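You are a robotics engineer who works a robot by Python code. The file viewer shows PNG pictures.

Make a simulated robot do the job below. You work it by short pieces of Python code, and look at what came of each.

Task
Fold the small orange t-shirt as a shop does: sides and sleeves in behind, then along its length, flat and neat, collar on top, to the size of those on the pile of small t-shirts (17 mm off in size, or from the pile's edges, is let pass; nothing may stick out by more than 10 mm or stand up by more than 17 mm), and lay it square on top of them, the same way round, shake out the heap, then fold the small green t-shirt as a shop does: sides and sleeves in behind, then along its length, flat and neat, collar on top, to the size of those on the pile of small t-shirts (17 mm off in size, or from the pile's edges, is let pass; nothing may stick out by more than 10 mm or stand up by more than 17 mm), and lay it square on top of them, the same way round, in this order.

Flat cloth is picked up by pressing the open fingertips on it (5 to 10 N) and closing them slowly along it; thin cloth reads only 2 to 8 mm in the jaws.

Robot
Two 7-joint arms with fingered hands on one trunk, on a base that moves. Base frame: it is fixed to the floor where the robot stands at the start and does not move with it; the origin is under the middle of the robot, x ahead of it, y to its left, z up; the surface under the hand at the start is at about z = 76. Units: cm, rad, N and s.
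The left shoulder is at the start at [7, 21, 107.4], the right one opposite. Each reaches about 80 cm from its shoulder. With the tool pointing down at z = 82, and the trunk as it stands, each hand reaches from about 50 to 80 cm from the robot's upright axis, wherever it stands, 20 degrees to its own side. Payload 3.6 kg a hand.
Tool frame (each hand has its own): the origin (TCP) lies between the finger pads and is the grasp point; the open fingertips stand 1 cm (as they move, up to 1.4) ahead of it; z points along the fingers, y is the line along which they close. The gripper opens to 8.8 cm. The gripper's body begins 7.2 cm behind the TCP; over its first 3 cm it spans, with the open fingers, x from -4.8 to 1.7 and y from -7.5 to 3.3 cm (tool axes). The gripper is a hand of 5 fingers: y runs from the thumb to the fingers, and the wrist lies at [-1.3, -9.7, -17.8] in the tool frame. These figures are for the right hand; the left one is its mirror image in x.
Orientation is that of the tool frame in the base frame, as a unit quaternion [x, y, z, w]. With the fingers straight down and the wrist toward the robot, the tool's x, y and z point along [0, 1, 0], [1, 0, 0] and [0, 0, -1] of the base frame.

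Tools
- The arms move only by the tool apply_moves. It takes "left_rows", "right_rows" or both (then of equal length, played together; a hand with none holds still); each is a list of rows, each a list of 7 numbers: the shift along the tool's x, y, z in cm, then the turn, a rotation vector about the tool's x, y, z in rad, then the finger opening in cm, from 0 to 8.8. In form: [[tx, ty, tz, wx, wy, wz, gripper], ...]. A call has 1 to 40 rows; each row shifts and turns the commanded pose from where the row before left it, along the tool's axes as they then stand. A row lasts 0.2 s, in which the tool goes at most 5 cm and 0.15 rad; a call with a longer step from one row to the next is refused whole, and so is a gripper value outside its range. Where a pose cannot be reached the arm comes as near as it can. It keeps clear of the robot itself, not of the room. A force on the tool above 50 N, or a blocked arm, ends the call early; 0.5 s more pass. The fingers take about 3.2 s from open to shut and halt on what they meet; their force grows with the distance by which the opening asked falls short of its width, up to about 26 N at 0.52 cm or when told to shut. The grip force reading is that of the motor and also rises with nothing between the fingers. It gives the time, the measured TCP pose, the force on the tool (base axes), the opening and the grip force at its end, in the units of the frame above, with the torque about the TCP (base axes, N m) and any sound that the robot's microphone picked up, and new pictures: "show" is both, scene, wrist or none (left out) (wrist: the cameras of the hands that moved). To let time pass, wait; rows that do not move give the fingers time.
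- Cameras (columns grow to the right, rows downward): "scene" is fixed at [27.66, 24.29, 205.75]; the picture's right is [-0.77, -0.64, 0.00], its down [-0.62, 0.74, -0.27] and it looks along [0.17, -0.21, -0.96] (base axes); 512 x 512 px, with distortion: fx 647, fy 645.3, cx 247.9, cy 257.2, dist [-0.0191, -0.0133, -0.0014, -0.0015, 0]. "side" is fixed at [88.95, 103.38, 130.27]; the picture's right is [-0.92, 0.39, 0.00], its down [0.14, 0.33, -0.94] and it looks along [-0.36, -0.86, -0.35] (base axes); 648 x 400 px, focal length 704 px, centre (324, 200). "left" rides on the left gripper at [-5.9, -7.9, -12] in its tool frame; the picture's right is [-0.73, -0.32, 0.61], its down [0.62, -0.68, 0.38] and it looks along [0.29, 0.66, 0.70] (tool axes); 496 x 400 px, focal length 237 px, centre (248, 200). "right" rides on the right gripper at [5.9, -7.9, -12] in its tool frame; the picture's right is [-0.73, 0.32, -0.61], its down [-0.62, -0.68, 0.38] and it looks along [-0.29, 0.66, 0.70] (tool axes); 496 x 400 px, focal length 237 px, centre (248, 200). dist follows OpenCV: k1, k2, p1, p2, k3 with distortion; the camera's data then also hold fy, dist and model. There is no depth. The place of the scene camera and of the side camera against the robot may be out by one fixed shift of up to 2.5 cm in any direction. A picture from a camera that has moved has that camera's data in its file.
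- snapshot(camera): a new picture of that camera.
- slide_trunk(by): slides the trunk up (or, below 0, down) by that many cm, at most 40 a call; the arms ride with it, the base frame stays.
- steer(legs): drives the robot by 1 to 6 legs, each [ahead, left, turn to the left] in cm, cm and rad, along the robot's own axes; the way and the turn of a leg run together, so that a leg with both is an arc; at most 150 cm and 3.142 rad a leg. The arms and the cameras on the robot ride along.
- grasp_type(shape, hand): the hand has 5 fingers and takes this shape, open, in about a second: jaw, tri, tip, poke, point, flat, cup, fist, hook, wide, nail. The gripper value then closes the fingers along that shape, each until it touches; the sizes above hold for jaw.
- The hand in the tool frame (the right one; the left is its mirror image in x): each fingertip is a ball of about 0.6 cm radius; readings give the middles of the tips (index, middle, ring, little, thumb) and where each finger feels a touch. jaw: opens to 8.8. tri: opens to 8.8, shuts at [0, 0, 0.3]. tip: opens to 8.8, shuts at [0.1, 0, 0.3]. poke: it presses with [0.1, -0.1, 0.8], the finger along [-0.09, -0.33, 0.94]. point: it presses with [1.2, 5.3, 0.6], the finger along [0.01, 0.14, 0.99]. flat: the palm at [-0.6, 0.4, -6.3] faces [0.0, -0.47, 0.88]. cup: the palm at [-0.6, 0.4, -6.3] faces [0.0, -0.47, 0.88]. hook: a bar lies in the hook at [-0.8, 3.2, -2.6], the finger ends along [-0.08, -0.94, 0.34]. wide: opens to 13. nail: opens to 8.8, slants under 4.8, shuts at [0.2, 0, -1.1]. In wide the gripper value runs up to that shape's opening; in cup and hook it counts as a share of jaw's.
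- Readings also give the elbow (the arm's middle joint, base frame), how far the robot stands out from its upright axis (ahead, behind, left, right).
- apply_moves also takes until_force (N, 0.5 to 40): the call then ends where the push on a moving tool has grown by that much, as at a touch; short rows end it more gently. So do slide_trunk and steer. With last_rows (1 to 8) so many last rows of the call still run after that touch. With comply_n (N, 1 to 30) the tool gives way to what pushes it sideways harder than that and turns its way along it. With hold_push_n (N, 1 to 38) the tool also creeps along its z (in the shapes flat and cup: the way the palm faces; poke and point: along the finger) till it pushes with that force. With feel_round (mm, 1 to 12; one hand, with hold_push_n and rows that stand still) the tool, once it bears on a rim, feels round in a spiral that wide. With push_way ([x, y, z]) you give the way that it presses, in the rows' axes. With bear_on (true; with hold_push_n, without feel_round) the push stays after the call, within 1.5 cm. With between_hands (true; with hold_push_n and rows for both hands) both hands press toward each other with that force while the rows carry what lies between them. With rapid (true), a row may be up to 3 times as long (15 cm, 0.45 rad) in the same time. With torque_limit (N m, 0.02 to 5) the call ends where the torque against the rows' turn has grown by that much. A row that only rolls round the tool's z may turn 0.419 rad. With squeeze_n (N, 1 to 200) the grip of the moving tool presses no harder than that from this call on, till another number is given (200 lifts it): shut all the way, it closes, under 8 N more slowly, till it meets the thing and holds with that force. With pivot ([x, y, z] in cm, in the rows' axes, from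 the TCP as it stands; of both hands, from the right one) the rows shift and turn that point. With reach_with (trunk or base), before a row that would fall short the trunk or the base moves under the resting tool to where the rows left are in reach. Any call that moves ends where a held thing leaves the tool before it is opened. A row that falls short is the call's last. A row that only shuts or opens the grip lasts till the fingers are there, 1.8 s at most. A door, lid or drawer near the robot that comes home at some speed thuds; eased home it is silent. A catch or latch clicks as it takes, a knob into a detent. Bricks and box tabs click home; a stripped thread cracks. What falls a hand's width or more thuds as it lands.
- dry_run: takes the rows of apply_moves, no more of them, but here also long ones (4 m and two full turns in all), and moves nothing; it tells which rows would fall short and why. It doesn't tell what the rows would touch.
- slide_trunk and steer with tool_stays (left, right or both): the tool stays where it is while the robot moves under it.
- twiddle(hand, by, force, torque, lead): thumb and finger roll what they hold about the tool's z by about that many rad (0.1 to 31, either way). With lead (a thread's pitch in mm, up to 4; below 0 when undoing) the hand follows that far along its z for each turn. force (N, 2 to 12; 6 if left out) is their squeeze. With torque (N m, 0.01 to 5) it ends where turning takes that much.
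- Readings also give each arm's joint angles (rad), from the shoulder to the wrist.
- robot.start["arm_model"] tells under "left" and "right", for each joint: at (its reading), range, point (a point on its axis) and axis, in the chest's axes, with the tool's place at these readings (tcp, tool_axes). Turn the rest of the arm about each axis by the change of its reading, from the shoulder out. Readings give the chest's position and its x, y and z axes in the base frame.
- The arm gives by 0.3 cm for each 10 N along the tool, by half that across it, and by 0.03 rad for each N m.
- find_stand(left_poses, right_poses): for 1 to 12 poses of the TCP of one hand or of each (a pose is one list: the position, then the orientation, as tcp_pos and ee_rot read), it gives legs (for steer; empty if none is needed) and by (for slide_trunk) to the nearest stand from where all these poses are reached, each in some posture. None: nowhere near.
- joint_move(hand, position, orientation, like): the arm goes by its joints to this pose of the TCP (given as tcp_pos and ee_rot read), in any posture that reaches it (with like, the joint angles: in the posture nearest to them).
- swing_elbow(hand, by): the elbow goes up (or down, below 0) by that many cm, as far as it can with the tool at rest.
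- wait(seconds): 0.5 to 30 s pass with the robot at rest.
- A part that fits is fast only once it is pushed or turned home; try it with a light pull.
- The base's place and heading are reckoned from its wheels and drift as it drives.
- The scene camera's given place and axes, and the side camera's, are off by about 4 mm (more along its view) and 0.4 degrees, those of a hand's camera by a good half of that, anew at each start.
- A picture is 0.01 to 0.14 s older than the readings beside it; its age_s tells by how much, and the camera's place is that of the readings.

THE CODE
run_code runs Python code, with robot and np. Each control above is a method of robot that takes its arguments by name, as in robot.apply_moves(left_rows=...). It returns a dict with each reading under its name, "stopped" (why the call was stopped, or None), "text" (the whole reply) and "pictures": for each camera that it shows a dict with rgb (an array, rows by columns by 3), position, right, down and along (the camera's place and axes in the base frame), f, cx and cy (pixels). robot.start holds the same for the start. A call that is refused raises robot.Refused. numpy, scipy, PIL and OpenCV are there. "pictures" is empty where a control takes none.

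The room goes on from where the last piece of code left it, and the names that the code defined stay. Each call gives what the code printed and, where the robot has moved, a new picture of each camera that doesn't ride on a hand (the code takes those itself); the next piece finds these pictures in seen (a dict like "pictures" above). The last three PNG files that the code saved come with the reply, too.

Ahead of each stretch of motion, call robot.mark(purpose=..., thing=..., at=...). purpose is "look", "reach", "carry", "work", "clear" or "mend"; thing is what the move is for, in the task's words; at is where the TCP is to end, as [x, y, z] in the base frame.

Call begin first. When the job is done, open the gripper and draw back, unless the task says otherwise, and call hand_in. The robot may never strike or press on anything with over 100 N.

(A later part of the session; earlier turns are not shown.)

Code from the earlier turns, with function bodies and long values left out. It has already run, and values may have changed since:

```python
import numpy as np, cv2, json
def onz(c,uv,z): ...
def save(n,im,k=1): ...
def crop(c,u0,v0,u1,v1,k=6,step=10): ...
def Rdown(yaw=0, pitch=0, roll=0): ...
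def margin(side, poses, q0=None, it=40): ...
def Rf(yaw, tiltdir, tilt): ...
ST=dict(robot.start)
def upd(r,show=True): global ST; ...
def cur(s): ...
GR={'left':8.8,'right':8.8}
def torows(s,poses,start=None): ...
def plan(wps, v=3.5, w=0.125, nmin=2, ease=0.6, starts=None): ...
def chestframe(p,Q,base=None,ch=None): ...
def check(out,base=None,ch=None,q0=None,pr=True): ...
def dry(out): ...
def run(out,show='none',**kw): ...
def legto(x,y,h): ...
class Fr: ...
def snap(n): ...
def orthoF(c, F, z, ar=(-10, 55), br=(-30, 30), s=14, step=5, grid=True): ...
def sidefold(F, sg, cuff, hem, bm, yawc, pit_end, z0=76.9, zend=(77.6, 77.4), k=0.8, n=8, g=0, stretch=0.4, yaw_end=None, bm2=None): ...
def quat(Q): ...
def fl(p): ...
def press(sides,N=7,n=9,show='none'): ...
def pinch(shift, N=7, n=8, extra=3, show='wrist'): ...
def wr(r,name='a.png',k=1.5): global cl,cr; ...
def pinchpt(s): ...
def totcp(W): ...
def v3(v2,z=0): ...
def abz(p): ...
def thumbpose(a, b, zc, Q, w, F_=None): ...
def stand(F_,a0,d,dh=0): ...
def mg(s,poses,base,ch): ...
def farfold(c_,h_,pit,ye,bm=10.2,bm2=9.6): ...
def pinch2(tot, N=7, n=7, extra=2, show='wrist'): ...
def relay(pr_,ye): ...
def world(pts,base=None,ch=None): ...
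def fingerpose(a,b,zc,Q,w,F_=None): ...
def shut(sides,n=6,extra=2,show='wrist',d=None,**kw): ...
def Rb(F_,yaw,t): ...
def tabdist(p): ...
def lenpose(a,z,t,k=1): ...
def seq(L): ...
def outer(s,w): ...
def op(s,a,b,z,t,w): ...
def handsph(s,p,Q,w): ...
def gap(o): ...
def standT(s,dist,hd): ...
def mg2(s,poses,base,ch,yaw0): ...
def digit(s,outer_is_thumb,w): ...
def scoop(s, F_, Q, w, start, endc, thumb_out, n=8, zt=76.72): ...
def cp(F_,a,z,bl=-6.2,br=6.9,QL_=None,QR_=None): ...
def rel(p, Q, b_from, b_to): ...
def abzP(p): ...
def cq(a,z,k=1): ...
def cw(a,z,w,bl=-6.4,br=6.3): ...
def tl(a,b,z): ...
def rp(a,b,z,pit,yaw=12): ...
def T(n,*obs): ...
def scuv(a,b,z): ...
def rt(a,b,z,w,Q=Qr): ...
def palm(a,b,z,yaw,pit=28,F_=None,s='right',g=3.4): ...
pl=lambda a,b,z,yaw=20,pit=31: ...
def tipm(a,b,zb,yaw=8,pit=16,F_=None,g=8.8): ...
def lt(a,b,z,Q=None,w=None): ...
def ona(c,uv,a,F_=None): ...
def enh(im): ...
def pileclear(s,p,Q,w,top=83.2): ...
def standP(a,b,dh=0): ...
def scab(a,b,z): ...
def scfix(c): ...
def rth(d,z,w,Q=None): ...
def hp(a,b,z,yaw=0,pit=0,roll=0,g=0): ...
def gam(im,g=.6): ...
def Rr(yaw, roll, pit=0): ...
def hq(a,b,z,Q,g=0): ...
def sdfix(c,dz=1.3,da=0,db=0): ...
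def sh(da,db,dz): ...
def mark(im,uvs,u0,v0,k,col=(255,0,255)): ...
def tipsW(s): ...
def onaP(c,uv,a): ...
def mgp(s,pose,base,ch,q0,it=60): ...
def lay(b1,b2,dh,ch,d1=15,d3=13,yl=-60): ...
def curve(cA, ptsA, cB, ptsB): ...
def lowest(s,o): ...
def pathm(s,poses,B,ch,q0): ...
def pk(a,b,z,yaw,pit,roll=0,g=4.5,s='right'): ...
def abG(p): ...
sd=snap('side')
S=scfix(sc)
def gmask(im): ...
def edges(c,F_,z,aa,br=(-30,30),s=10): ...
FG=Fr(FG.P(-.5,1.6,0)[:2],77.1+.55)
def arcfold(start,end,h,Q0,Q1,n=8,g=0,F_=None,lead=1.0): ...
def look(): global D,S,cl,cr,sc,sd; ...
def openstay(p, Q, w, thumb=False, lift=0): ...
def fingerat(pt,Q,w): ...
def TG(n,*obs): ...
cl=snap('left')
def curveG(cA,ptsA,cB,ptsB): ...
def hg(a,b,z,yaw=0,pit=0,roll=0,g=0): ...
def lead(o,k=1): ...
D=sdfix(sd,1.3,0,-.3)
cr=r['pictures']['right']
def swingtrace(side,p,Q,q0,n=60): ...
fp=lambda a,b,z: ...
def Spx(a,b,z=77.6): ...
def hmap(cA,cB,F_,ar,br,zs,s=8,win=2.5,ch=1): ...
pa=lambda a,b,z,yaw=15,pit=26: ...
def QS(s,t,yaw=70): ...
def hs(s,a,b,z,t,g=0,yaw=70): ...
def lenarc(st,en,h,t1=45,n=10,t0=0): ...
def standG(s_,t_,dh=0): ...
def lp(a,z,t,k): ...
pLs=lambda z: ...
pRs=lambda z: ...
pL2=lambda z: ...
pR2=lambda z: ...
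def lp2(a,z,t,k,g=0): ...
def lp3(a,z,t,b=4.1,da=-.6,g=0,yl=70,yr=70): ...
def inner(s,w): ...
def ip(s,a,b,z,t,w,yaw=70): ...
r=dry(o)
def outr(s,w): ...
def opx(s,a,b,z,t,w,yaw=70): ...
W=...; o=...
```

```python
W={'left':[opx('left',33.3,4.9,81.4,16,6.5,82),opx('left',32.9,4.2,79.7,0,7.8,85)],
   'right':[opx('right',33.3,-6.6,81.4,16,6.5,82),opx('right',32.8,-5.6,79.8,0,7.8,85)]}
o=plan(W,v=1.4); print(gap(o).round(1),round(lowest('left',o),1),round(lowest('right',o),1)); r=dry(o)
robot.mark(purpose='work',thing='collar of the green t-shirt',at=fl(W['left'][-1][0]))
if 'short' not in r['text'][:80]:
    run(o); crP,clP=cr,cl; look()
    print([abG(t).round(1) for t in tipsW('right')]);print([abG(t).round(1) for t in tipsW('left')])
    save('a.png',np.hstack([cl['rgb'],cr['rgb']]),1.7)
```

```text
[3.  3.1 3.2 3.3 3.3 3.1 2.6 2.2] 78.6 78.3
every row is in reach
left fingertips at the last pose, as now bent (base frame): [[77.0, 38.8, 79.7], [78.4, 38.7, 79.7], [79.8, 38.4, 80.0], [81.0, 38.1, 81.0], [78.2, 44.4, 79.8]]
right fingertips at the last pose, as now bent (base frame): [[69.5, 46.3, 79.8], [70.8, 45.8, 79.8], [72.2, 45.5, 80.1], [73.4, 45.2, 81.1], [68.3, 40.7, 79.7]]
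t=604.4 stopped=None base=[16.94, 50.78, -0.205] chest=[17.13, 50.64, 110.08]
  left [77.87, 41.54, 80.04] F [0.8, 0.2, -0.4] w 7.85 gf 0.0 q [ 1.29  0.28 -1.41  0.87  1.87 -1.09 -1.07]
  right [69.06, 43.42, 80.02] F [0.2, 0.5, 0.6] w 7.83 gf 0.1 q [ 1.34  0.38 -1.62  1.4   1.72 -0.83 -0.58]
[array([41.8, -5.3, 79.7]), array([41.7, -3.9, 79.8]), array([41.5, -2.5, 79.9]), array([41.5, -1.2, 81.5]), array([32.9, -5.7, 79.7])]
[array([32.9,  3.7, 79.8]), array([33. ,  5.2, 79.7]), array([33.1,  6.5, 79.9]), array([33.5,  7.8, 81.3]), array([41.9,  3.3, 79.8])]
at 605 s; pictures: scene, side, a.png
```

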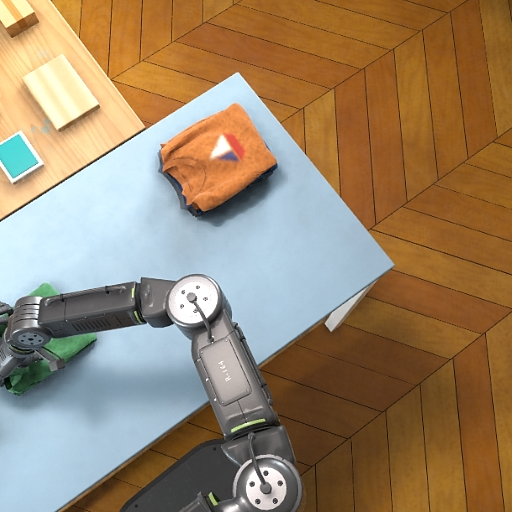

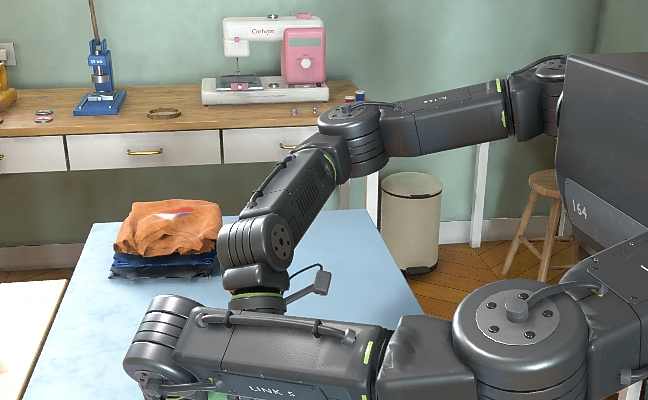

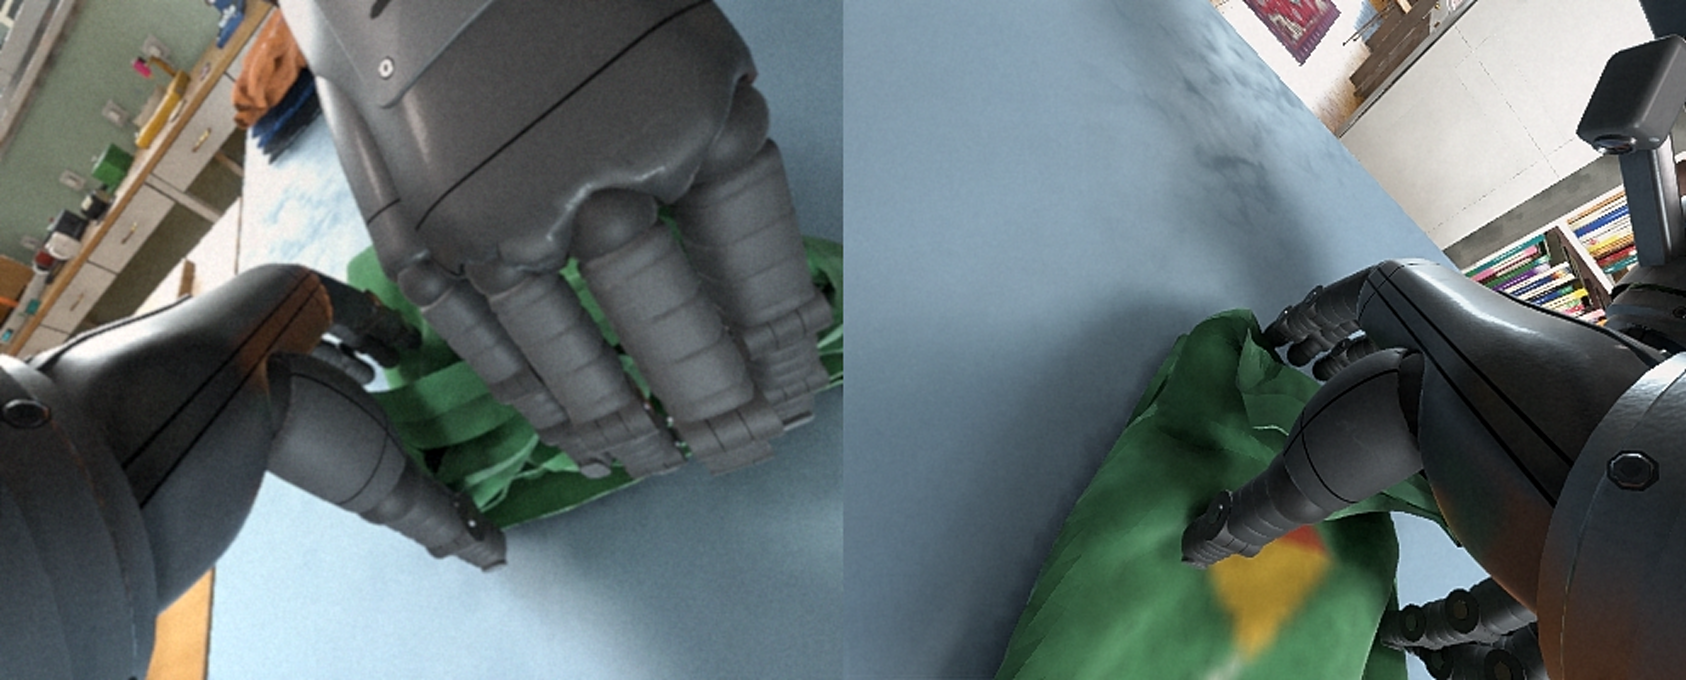

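```python
W={'left':[opx('left',36,4.2,79.7,0,7.8,85),opx('left',39.5,4.0,79.4,0,7.8,85),opx('left',42.5,3.9,79.1,0,7.8,85),opx('left',44.0,4.6,80.5,5,7.3,84),opx('left',45.5,5.5,85,15,6,78)],
   'right':[opx('right',35.9,-5.7,80.1,0,7.8,85),opx('right',39.4,-5.8,80.0,0,7.8,85),opx('right',42.4,-5.9,79.7,0,7.8,85),opx('right',43.6,-6.3,81,5,7.3,84),opx('right',44.3,-8,85.5,15,6,75)]}
o=plan(W,v=1.7); print(gap(o).round(1),round(lowest('left',o),1),round(lowest('right',o),1)); r=dry(o)
robot.mark(purpose='work',thing='collar of the green t-shirt',at=fl(W['left'][-1][0]))
if 'short' not in r['text'][:80]:
    run(o); look()
    save('a.png',np.hstack([cl['rgb'],cr['rgb']]),1.7)
    save('b.png',np.vstack([orthoF(c,FG,78.5,(15,50),(-14,12),s=18) for c in (S,cl,cr)]))
```

```text
[2.3 2.3 2.4 2.3 2.3 2.2 2.2 2.9 3.5 3.9 4.2 4.4] 78.3 78.9
every row is in reach
left fingertips at the last pose, as now bent (base frame): [[80.8, 48.3, 85.3], [82.3, 48.3, 85.2], [83.6, 48.3, 85.3], [85.0, 48.9, 86.5], [81.3, 57.1, 83.0]]
right fingertips at the last pose, as now bent (base frame): [[71.0, 58.0, 83.4], [72.3, 57.4, 83.5], [73.6, 56.8, 83.8], [74.8, 56.6, 85.3], [67.4, 50.1, 85.7]]
t=608.1 stopped=None base=[16.94, 50.78, -0.205] chest=[17.15, 50.75, 110.11]
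  left [81.33, 52.8, 84.4] F [0.5, 0.0, 0.0] w 6.06 gf 0.1 q [ 1.24  0.56 -1.25  0.89  2.13 -1.19 -1.27]
  right [69.49, 54.11, 84.82] F [0.6, -0.3, -0.6] w 6.03 gf 0.1 q [ 1.55 -0.03 -1.72  1.23  1.54 -1.02 -0.05]
at 608 s; pictures: scene, side, a.png, b.png
```

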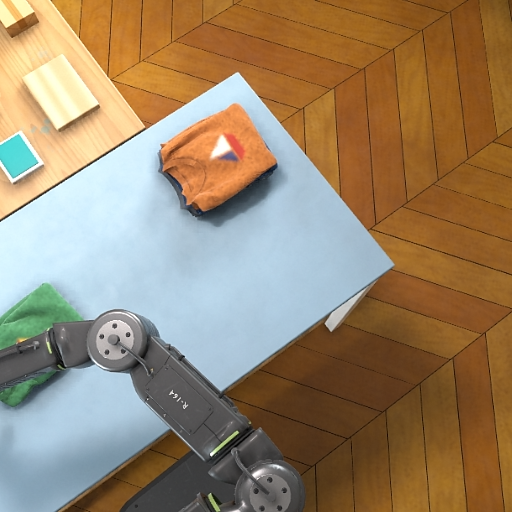

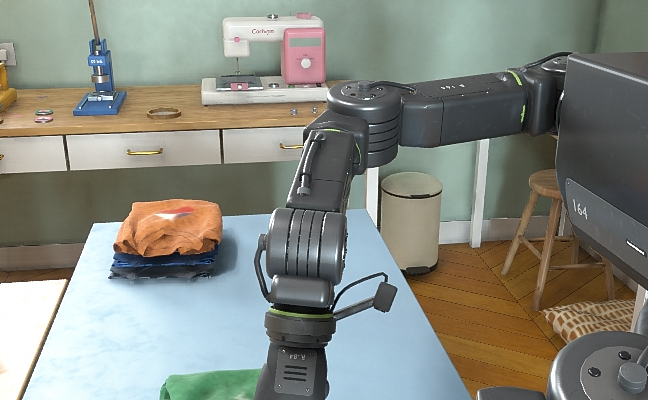

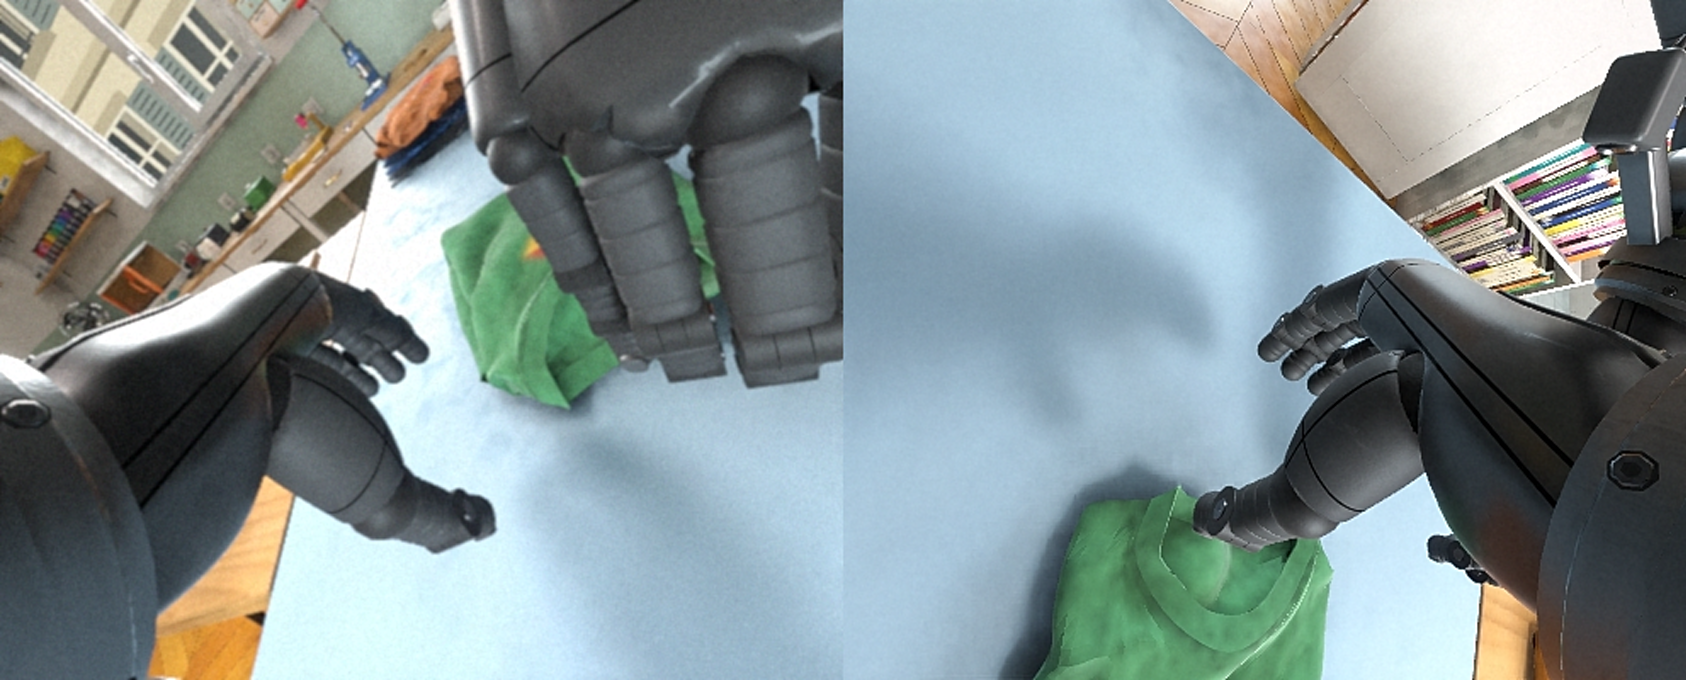

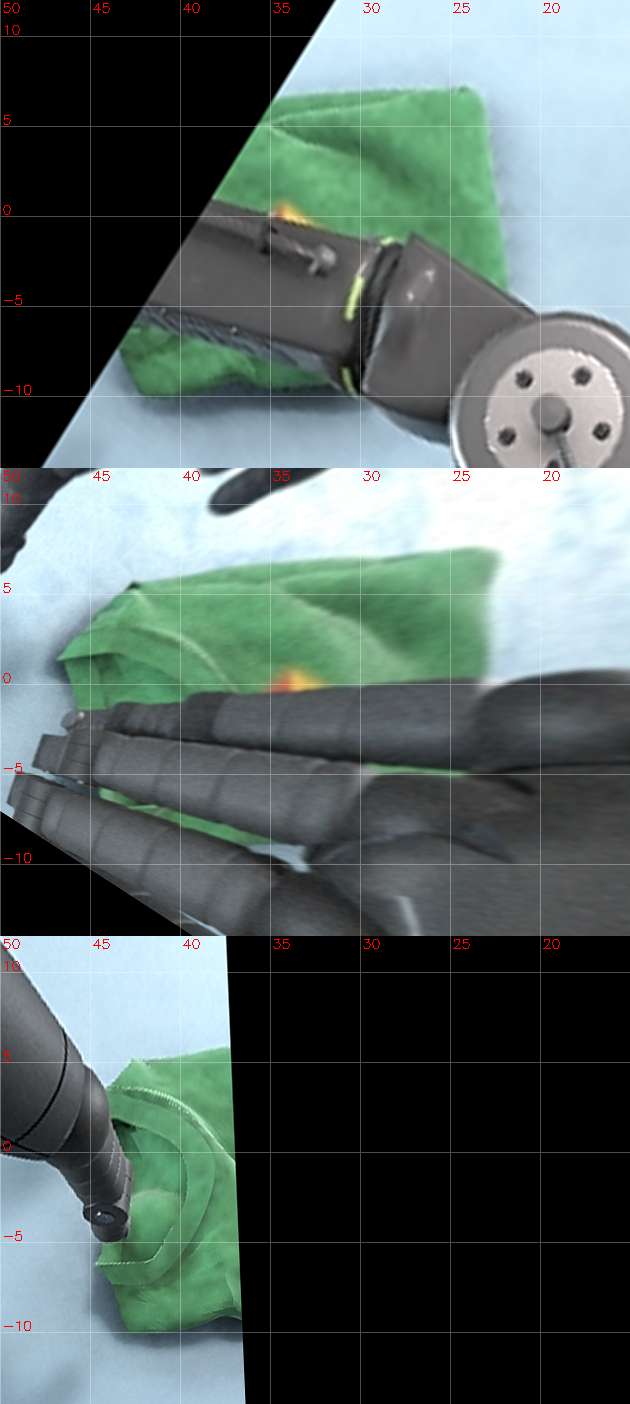

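```python
save('a.png',crop(cl,250,100,380,260,k=7))
save('b.png',crop(cr,100,270,310,400,k=6))
save('c.png',crop(sd,150,355,290,400,k=8))
for z in (76.5,77,77.5,78,78.5): print(z,abG(onz(cl,(334,240),z)).round(1),abG(onz(cr,(198,286),z)).round(1),abG(onz(cr,(143,296),z)).round(1))
```

```text
76.5 [45.4  1.9 76.5] [44.6 -5.2 76.5] [42.7 -9.5 76.5]
77 [45.7  1.8 77. ] [44.6 -5.5 77. ] [42.7 -9.7 77. ]
77.5 [46.1  1.7 77.5] [44.6 -5.7 77.5] [42.8 -9.8 77.5]
78 [46.5  1.5 78. ] [44.6 -5.9 78. ] [42.8 -9.9 78. ]
78.5 [46.8  1.4 78.5] [44.6 -6.1 78.5] [ 42.9 -10.   78.5]
at 608 s; pictures: a.png, b.png, c.png
```

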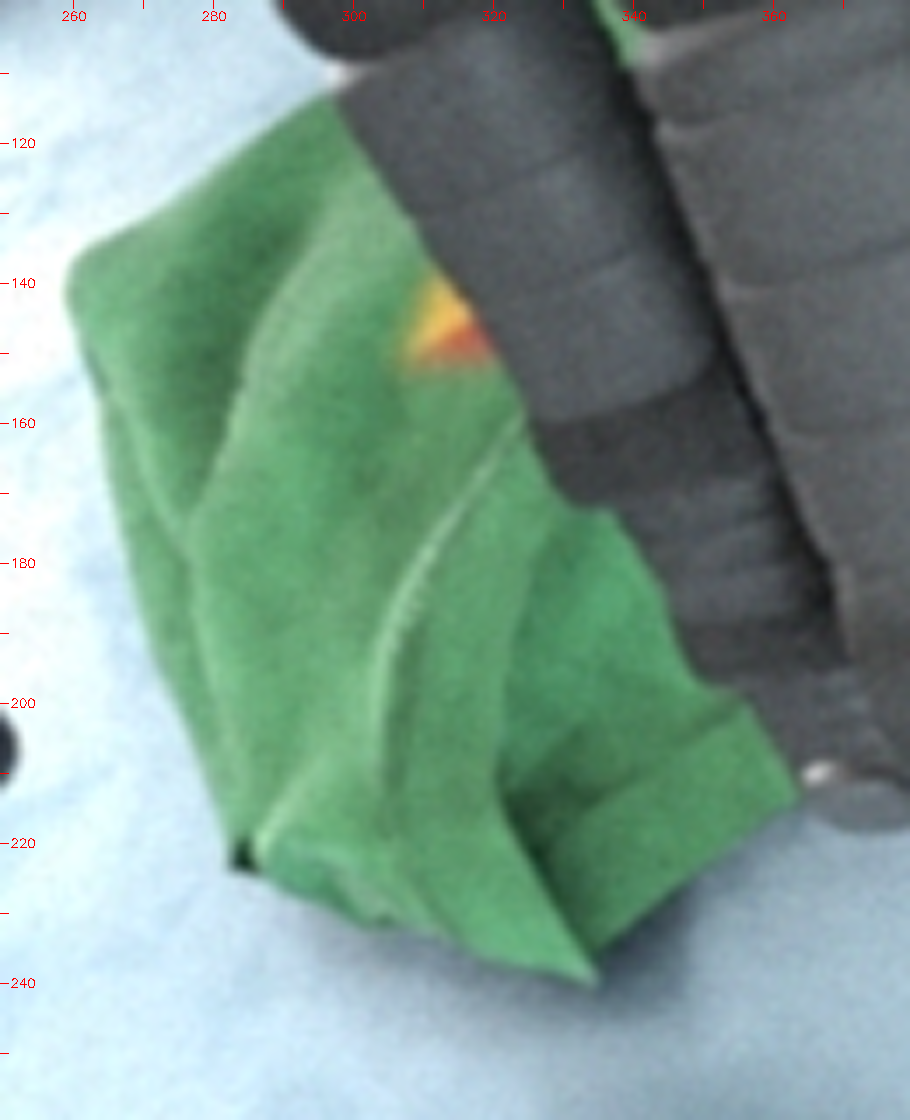

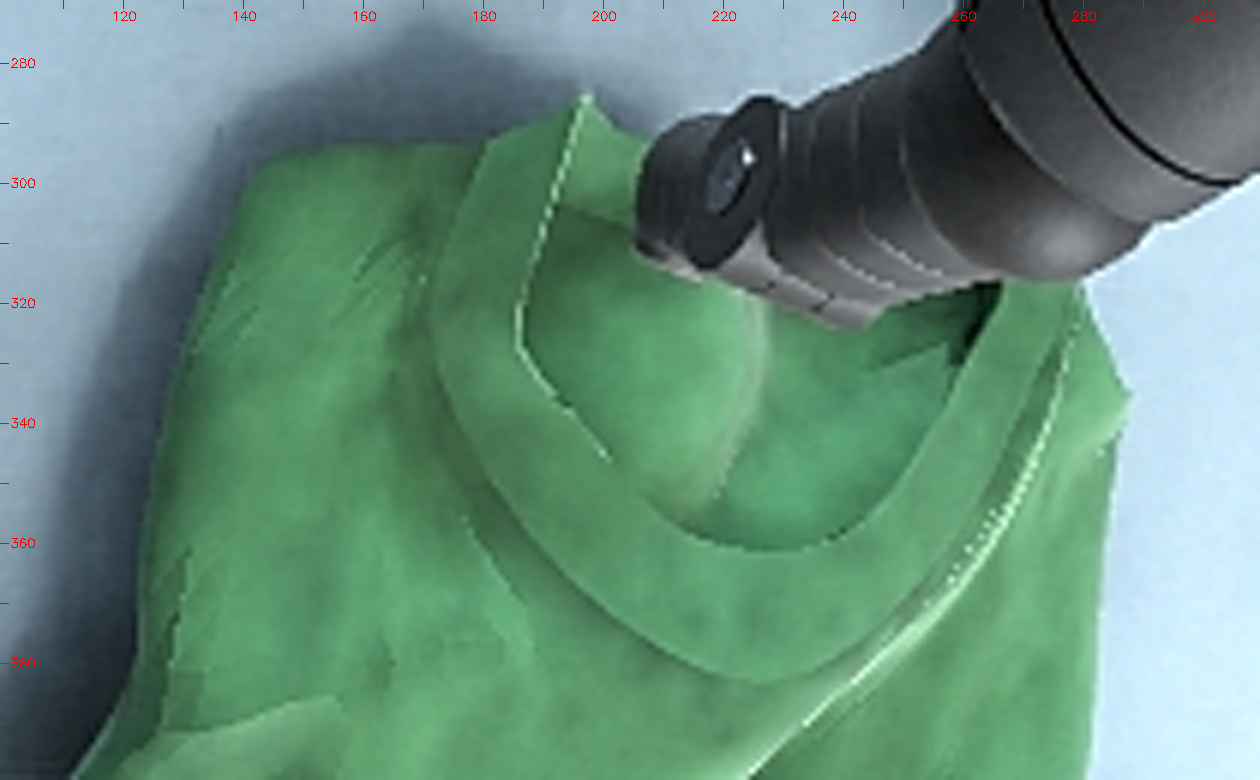

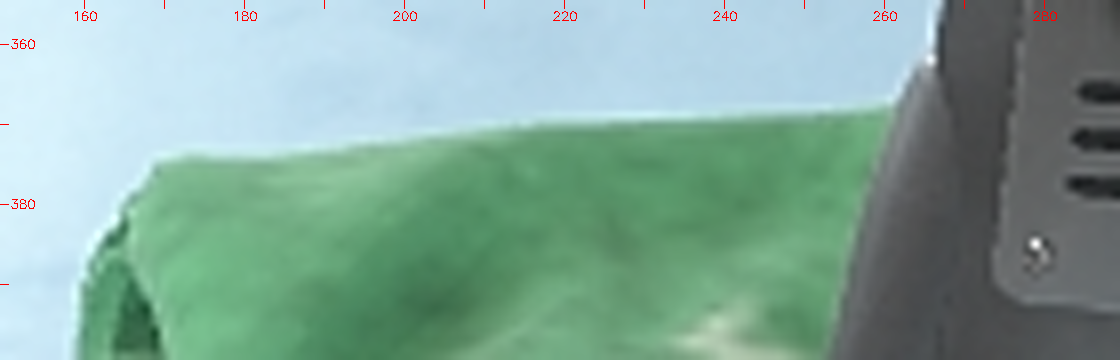

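```python
zs=np.arange(76.3,82,.15)
for nm,cA,cB in (('S-cl',S,cl),('cl-cr',cl,cr),('S-D',S,D)):
    ar=(20,46);br=(-11,9); Z,Cc=hmap(cA,cB,FG,ar,br,zs,win=2.2)
    print(nm,'   s=',list(range(44,21,-2)))
    for t in (6,4,2,0,-2,-4,-6,-8):
        print('%3d'%t,' '.join(('%.1f'%Z[int((br[1]-t)*8),int((ar[1]-a)*8)] if Cc[int((br[1]-t)*8),int((ar[1]-a)*8)]>.55 else '  . ') for a in range(44,21,-2)))
curveG(cl,[(277,177),(282,158),(288,140),(298,127)],S,[Spx(35.2,5,78.5),Spx(32,3.9,78.5),Spx(29,2.5,78.5),Spx(26,0,78.5),Spx(24,-2,78.5)])
TG('corner',(cl,(261,137)),(S,Spx(23.8,6.9,78.5)),(D,(169,374.5)))
TG('kite',(cl,(307,150)),(S,Spx(34.8,0.4,78.5)))
TG('farsh',(cl,(285,222)),(cr,(287,336)))
```

```text
S-cl    s= [44, 42, 40, 38, 36, 34, 32, 30, 28, 26, 24, 22]
  6   .    .    .    .    .    .  80.7 79.8   .  79.2 78.9   . 
  4   .    .    .    .    .  79.0 79.0 78.9   .    .    .    . 
  2   .    .    .    .    .  79.3 79.2 78.7 80.2   .    .    . 
  0   .    .    .    .  81.6 78.7   .    .    .    .    .    . 
 -2   .  80.4 79.9   .    .    .    .    .    .    .    .    . 
 -4   .    .    .    .    .    .    .    .    .    .  79.2   . 
 -6   .    .    .    .    .    .    .    .    .    .    .    . 
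 -8   .    .    .    .    .    .    .    .    .    .    .    . 
cl-cr    s= [44, 42, 40, 38, 36, 34, 32, 30, 28, 26, 24, 22]
  6   .  77.7 77.5   .    .    .    .    .    .    .    .    . 
  4   .    .  78.6   .    .    .    .    .    .    .    .    . 
  2   .  79.5 78.7   .    .    .    .    .    .    .    .    . 
  0   .    .    .    .    .    .    .    .    .    .    .    . 
 -2   .    .    .    .    .    .    .    .    .    .    .    . 
 -4   .    .    .    .    .    .    .    .    .    .    .    . 
 -6   .    .    .    .    .    .    .    .    .    .    .    . 
 -8   .    .    .    .  81.6   .    .    .    .    .    .    . 
S-D    s= [44, 42, 40, 38, 36, 34, 32, 30, 28, 26, 24, 22]
  6   .    .    .    .    .    .    .    .    .    .  79.9   . 
  4   .    .    .    .    .    .    .    .    .    .    .    . 
  2   .    .    .    .    .    .    .    .  81.9   .    .    . 
  0   .    .    .    .    .    .    .  81.3   .    .    .    . 
 -2   .    .    .    .    .    .    .    .  77.4   .    .  79.5
 -4   .    .    .    .    .    .    .  79.9   .    .    .    . 
 -6   .    .    .    .    .    .    .  78.7   .    .    .    . 
 -8   .    .    .    .    .    .    .  78.9   .    .    .    . 
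(277, 177) [35.2  5.2 78.5] 0.18
(282, 158) [32.8  4.  79. ] 0.0
(288, 140) [29.6  2.7 78.9] 0.0
(298, 127) [27.1  0.9 78.4] 0.0
corner [23.61  6.6  79.49] [0.55 0.12 0.6 ]
kite [34.68  0.48 79.11] [0.27 0.27]
farsh [42.5   5.36 78.31] [0.09 0.09]
at 608 s; pictures: none, as the robot has not moved
```

```python
W={'left':[ip('left',47.2,4.7,78.3,28,3.4,68),ip('left',45.6,4.5,77.05,36,2.9,68),ip('left',44.0,3.9,77.05,40,2.9,68)],
   'right':[ip('right',46.6,-7.7,78.3,28,3.4,70),ip('right',45.2,-7.7,77.0,35,2.9,70),ip('right',43.6,-7.7,77.0,40,2.9,70)]}
o=plan(W,v=1.6); print(gap(o).round(1),round(lowest('left',o),1),round(lowest('right',o),1)); r=dry(o)
robot.mark(purpose='reach',thing='shoulders of the green t-shirt',at=fl(W['left'][-1][0]))
if 'short' not in r['text'][:80] and min(lowest('left',o),lowest('right',o))>76.0:
    run(o); look()
    print([abG(t).round(1) for t in tipsW('right')]);print([abG(t).round(1) for t in tipsW('left')])
    save('a.png',np.hstack([cl['rgb'],cr['rgb']]),1.7)
```

```text
[4.7 5.1 4.9 4.7 4.4 4.1 3.9 3.7 3.6] 76.4 76.1
every row is in reach
left fingertips at the last pose, as now bent (base frame): [[80.1, 43.4, 80.5], [81.5, 43.6, 80.2], [82.9, 43.9, 80.1], [84.3, 44.6, 80.7], [79.0, 49.2, 76.1]]
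right fingertips at the last pose, as now bent (base frame): [[68.3, 51.2, 75.9], [69.5, 50.6, 76.3], [70.7, 50.1, 76.8], [72.1, 50.3, 77.9], [65.2, 46.5, 80.6]]
t=611.2 stopped=None base=[16.94, 50.78, -0.205] chest=[17.14, 50.75, 110.2]
  left [79.88, 46.48, 78.51] F [1.5, -1.3, 2.1] w 3.02 gf 0.1 q [ 0.98  0.38 -1.    0.65  2.39 -1.12 -1.48]
  right [66.99, 48.94, 78.52] F [-0.2, -0.8, -1.9] w 3.04 gf 0.1 q [ 1.43 -0.14 -1.78  1.13  1.29 -1.36  0.06]
[array([43.6, -8.2, 77. ]), array([43.3, -6.8, 77.2]), array([43.1, -5.5, 77.7]), array([43.7, -4.3, 78.7]), array([40.7, -9.1, 79.6])]
[array([40.8,  5. , 79.6]), array([41.2,  6.3, 79.3]), array([41.8,  7.6, 79.2]), array([42.6,  8.9, 79.7]), array([44. ,  4. , 77.1])]
at 611 s; pictures: scene, side, a.png
```

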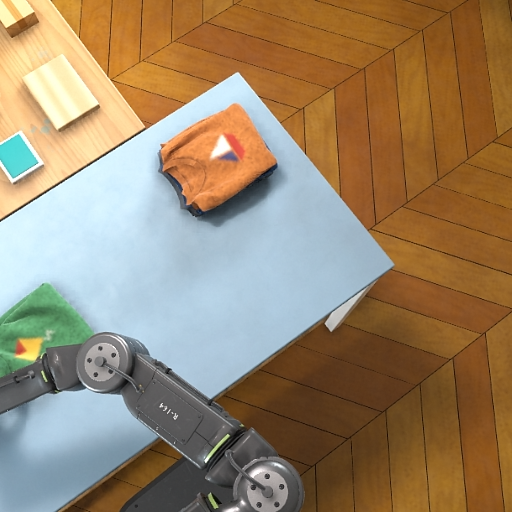

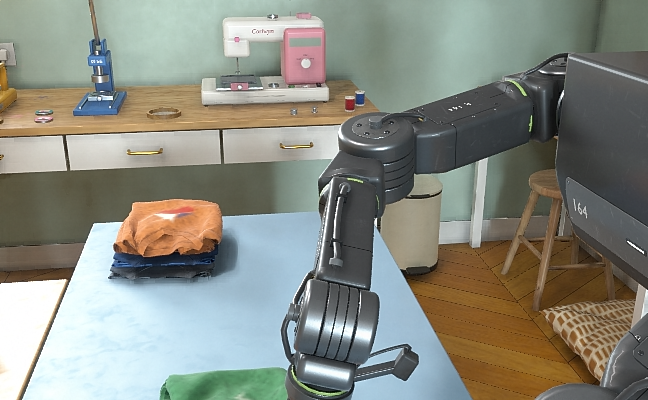

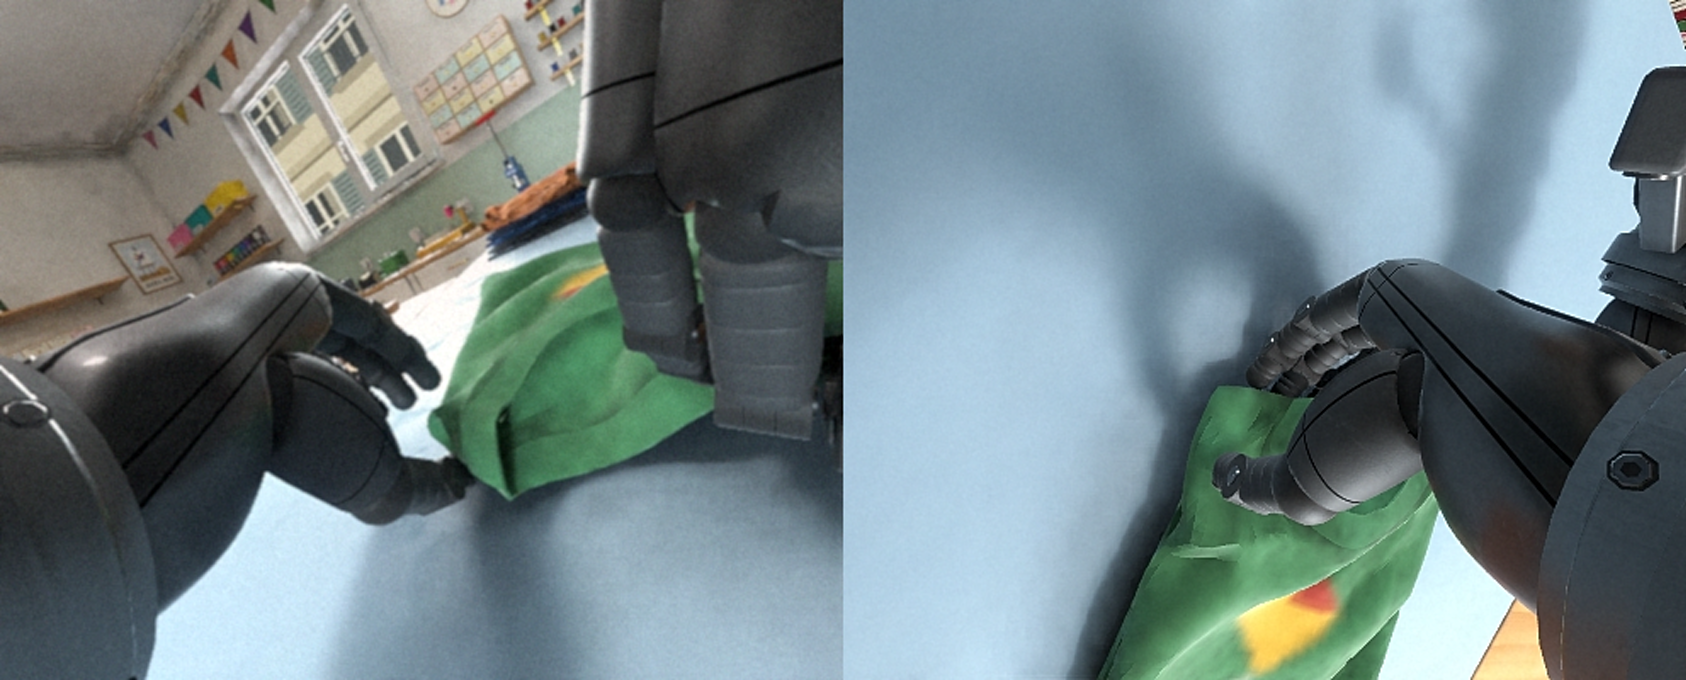

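```python
W={'left':[ip('left',43.0,3.4,77.3,40,2.9,68),ip('left',42.6,3.2,78.0,40,1.6,68),hs('left',41.8,3.4,79.0,40,0,68)],
   'right':[ip('right',42.5,-7.6,77.3,40,2.9,70),ip('right',42.1,-7.6,78.1,40,1.6,70),hs('right',41.5,-7.7,79.0,40,0,70)]}
o=plan(W,v=.6,ease=.3)
for s in o: o[s]+= [o[s][-1]]*3
print(gap(o).round(1),round(lowest('left',o),1),round(lowest('right',o),1)); r=dry(o)
if 'short' not in r['text'][:80]:
    run(o); look()
    print([abG(t).round(1) for t in tipsW('right')]);print([abG(t).round(1) for t in tipsW('left')])
    save('a.png',np.hstack([cl['rgb'],cr['rgb']]),1.7)
    save('b.png',orthoF(S,FG,78.3,(15,45),(-14,12),s=22))
```

```text
[3.6 3.6 3.5 3.4 3.3 3.3 3.4 3.5 3.7 3.8 3.8 3.8 3.8] 76.5 76.2
every row is in reach
left fingertips at the last pose, as now bent (base frame): [[78.2, 44.6, 79.7], [79.6, 44.7, 79.4], [81.0, 45.0, 79.3], [82.4, 45.6, 79.9], [77.8, 47.9, 77.2]]
right fingertips at the last pose, as now bent (base frame): [[67.8, 49.0, 77.8], [69.0, 48.4, 78.1], [70.2, 47.9, 78.5], [71.5, 48.1, 79.5], [66.2, 46.2, 80.5]]
t=614.4 stopped=None base=[16.94, 50.78, -0.205] chest=[17.13, 50.75, 110.2]
  left [78.29, 46.41, 78.61] F [1.0, -1.8, 2.3] w 0.05 gf 25.9 q [ 0.92  0.45 -0.99  0.83  2.37 -1.04 -1.42]
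  right [67.26, 47.66, 79.37] F [0.1, -0.5, -1.8] w 0.26 gf 26.0 q [ 1.44 -0.1  -1.77  1.17  1.3  -1.38  0.05]
[array([41.5, -8.4, 78.6]), array([41.2, -6.7, 78.6]), array([40.5, -5.6, 79.7]), array([41.1, -4.4, 80.7]), array([41.6, -7.5, 79.4])]
[array([40.8,  3.1, 79.2]), array([42.7,  3.9, 78.3]), array([42.8,  5.3, 78.2]), array([43.7,  6.5, 78.7]), array([41.9,  3. , 79.3])]
at 615 s; pictures: scene, side, a.png, b.png
```

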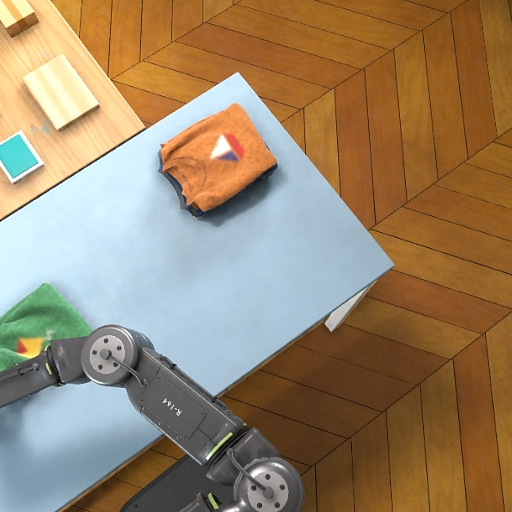

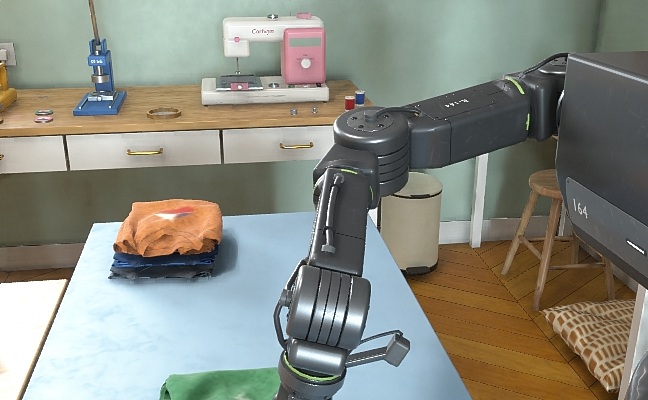

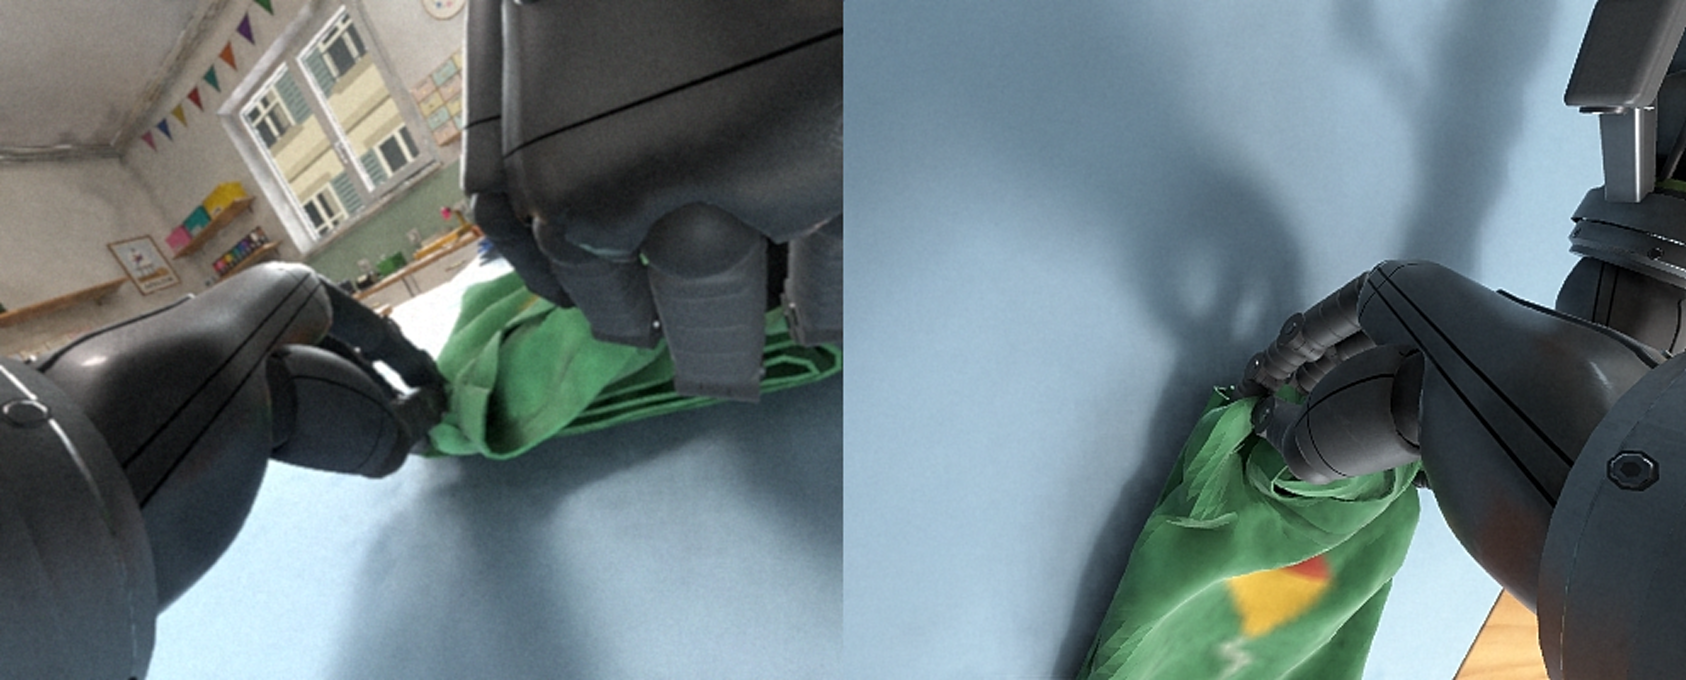

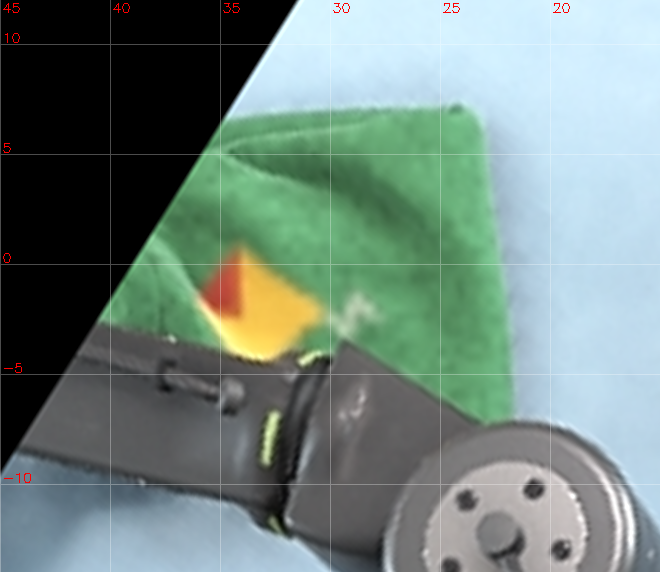

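```python
def lp4(a,z,t,k=0,da=-.3):
    return {'left':hs('left',a,3.4+k,z,t,0,68),'right':hs('right',a+da,-7.7+k,z,t,0,70)}
o=plan(seq([lp4(41.0,81.3,39,.1),lp4(38.5,84.3,37,.4)]),v=1.5); r=dry(o)
robot.mark(purpose='mend',thing='length of the green t-shirt',at=fl(o['left'][-1][0]))
if 'short' not in r['text'][:80]:
    run(o); look()
    save('a.png',np.hstack([cl['rgb'],cr['rgb']]),1.7)
    save('b.png',orthoF(S,FG,78.3,(15,45),(-14,12),s=22))
```

```text
every row is in reach
left fingertips at the last pose, as now bent (base frame): [[77.6, 41.8, 84.4], [78.9, 43.4, 83.8], [80.3, 43.3, 83.5], [81.6, 43.8, 84.2], [77.8, 42.8, 84.7]]
right fingertips at the last pose, as now bent (base frame): [[66.6, 44.9, 83.9], [68.1, 44.3, 83.9], [69.0, 43.3, 84.9], [70.3, 43.5, 86.0], [67.4, 44.8, 84.6]]
t=616.5 stopped=None base=[16.94, 50.78, -0.205] chest=[17.13, 50.72, 110.09]
  left [78.0, 43.12, 83.96] F [0.1, -0.6, 2.6] w 0.0 gf 26.0 q [ 1.03  0.5  -1.11  1.04  2.33 -0.9  -1.21]
  right [66.92, 44.37, 84.63] F [0.2, -1.2, -1.4] w 0.26 gf 25.9 q [ 1.64  0.04 -1.83  1.37  1.47 -1.31  0.08]
at 617 s; pictures: scene, side, a.png, b.png
```

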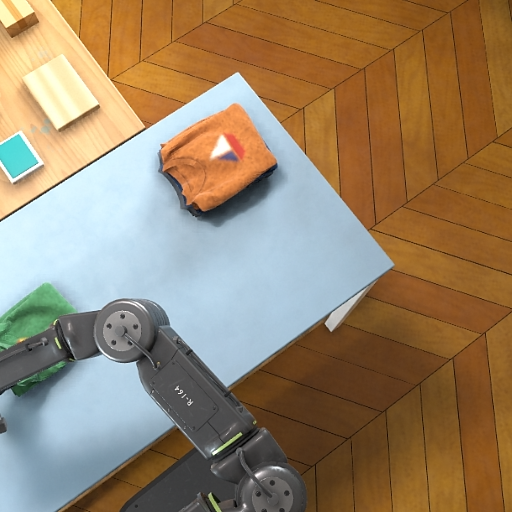

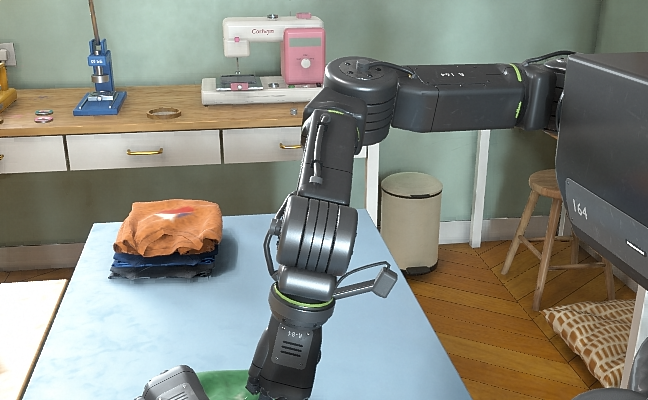

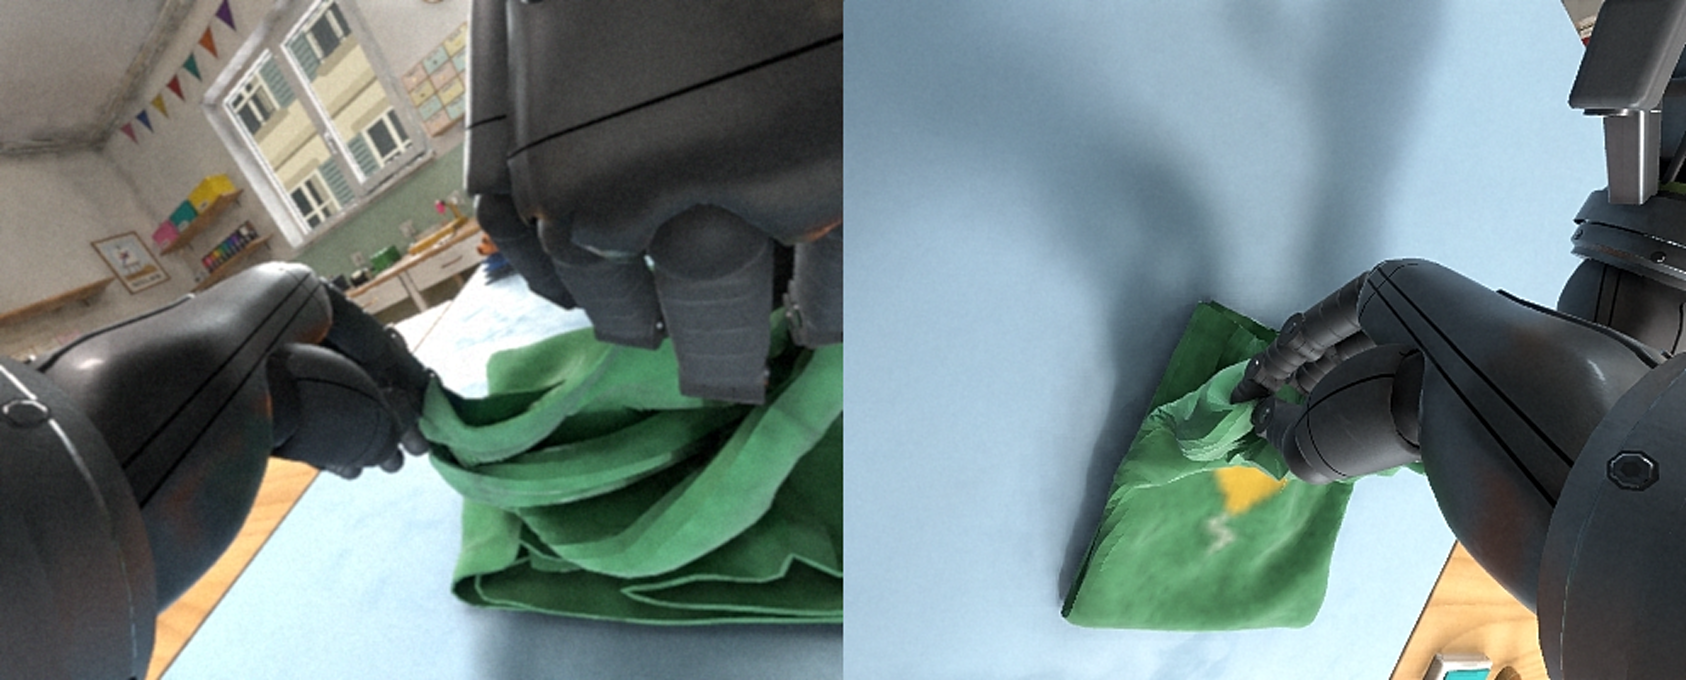

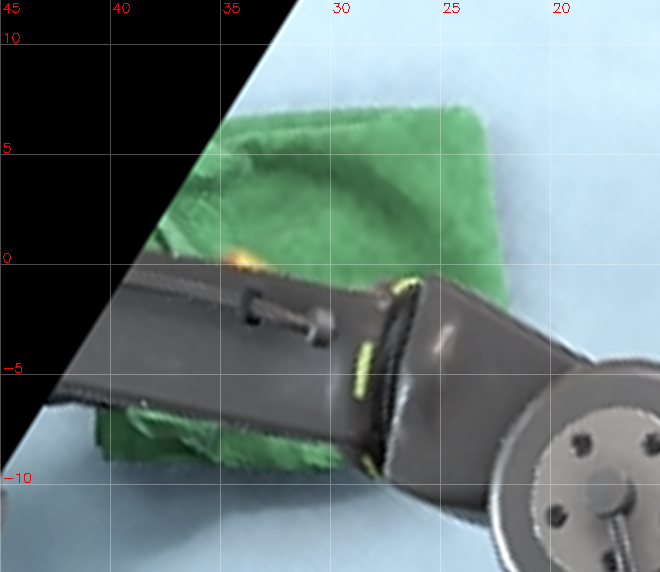

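```python
o=plan(seq([lp4(33,90,30,.6),lp4(26.5,94.8,22,.8),lp4(21.3,96.6,15,.9)]),v=2.2); print(gap(o).min()); r=dry(o)
robot.mark(purpose='mend',thing='length of the green t-shirt',at=fl(o['left'][-1][0]))
if 'short' not in r['text'][:80]:
    run(o); look()
    save('a.png',np.hstack([cl['rgb'],cr['rgb']]),1.7)
    save('b.png',orthoF(S,FG,77.3,(12,45),(-14,12),s=22))
    save('c.png',crop(sd,120,200,360,400,k=4))
```

```text
3.76401311030347
every row is in reach
left fingertips at the last pose, as now bent (base frame): [[74.1, 26.2, 96.4], [75.6, 26.7, 96.3], [77.0, 26.8, 96.2], [78.2, 27.1, 97.1], [75.0, 25.2, 97.3]]
right fingertips at the last pose, as now bent (base frame): [[63.4, 28.0, 96.2], [64.9, 27.5, 96.1], [65.7, 26.2, 96.7], [67.0, 25.9, 97.9], [64.1, 27.6, 96.9]]
t=620.7 stopped=None base=[16.94, 50.78, -0.205] chest=[17.09, 50.53, 110.12]
  left [74.78, 26.24, 96.42] F [0.1, -0.1, 0.3] w 0.0 gf 26.0 q [ 1.56  0.11 -1.5   0.96  2.   -0.83 -0.5 ]
  right [63.68, 27.21, 96.71] F [0.3, 0.0, -0.7] w 0.05 gf 25.8 q [ 1.85  0.79 -1.73  1.8   1.78 -1.16 -0.25]
at 621 s; pictures: scene, side, a.png, b.png, c.png
```

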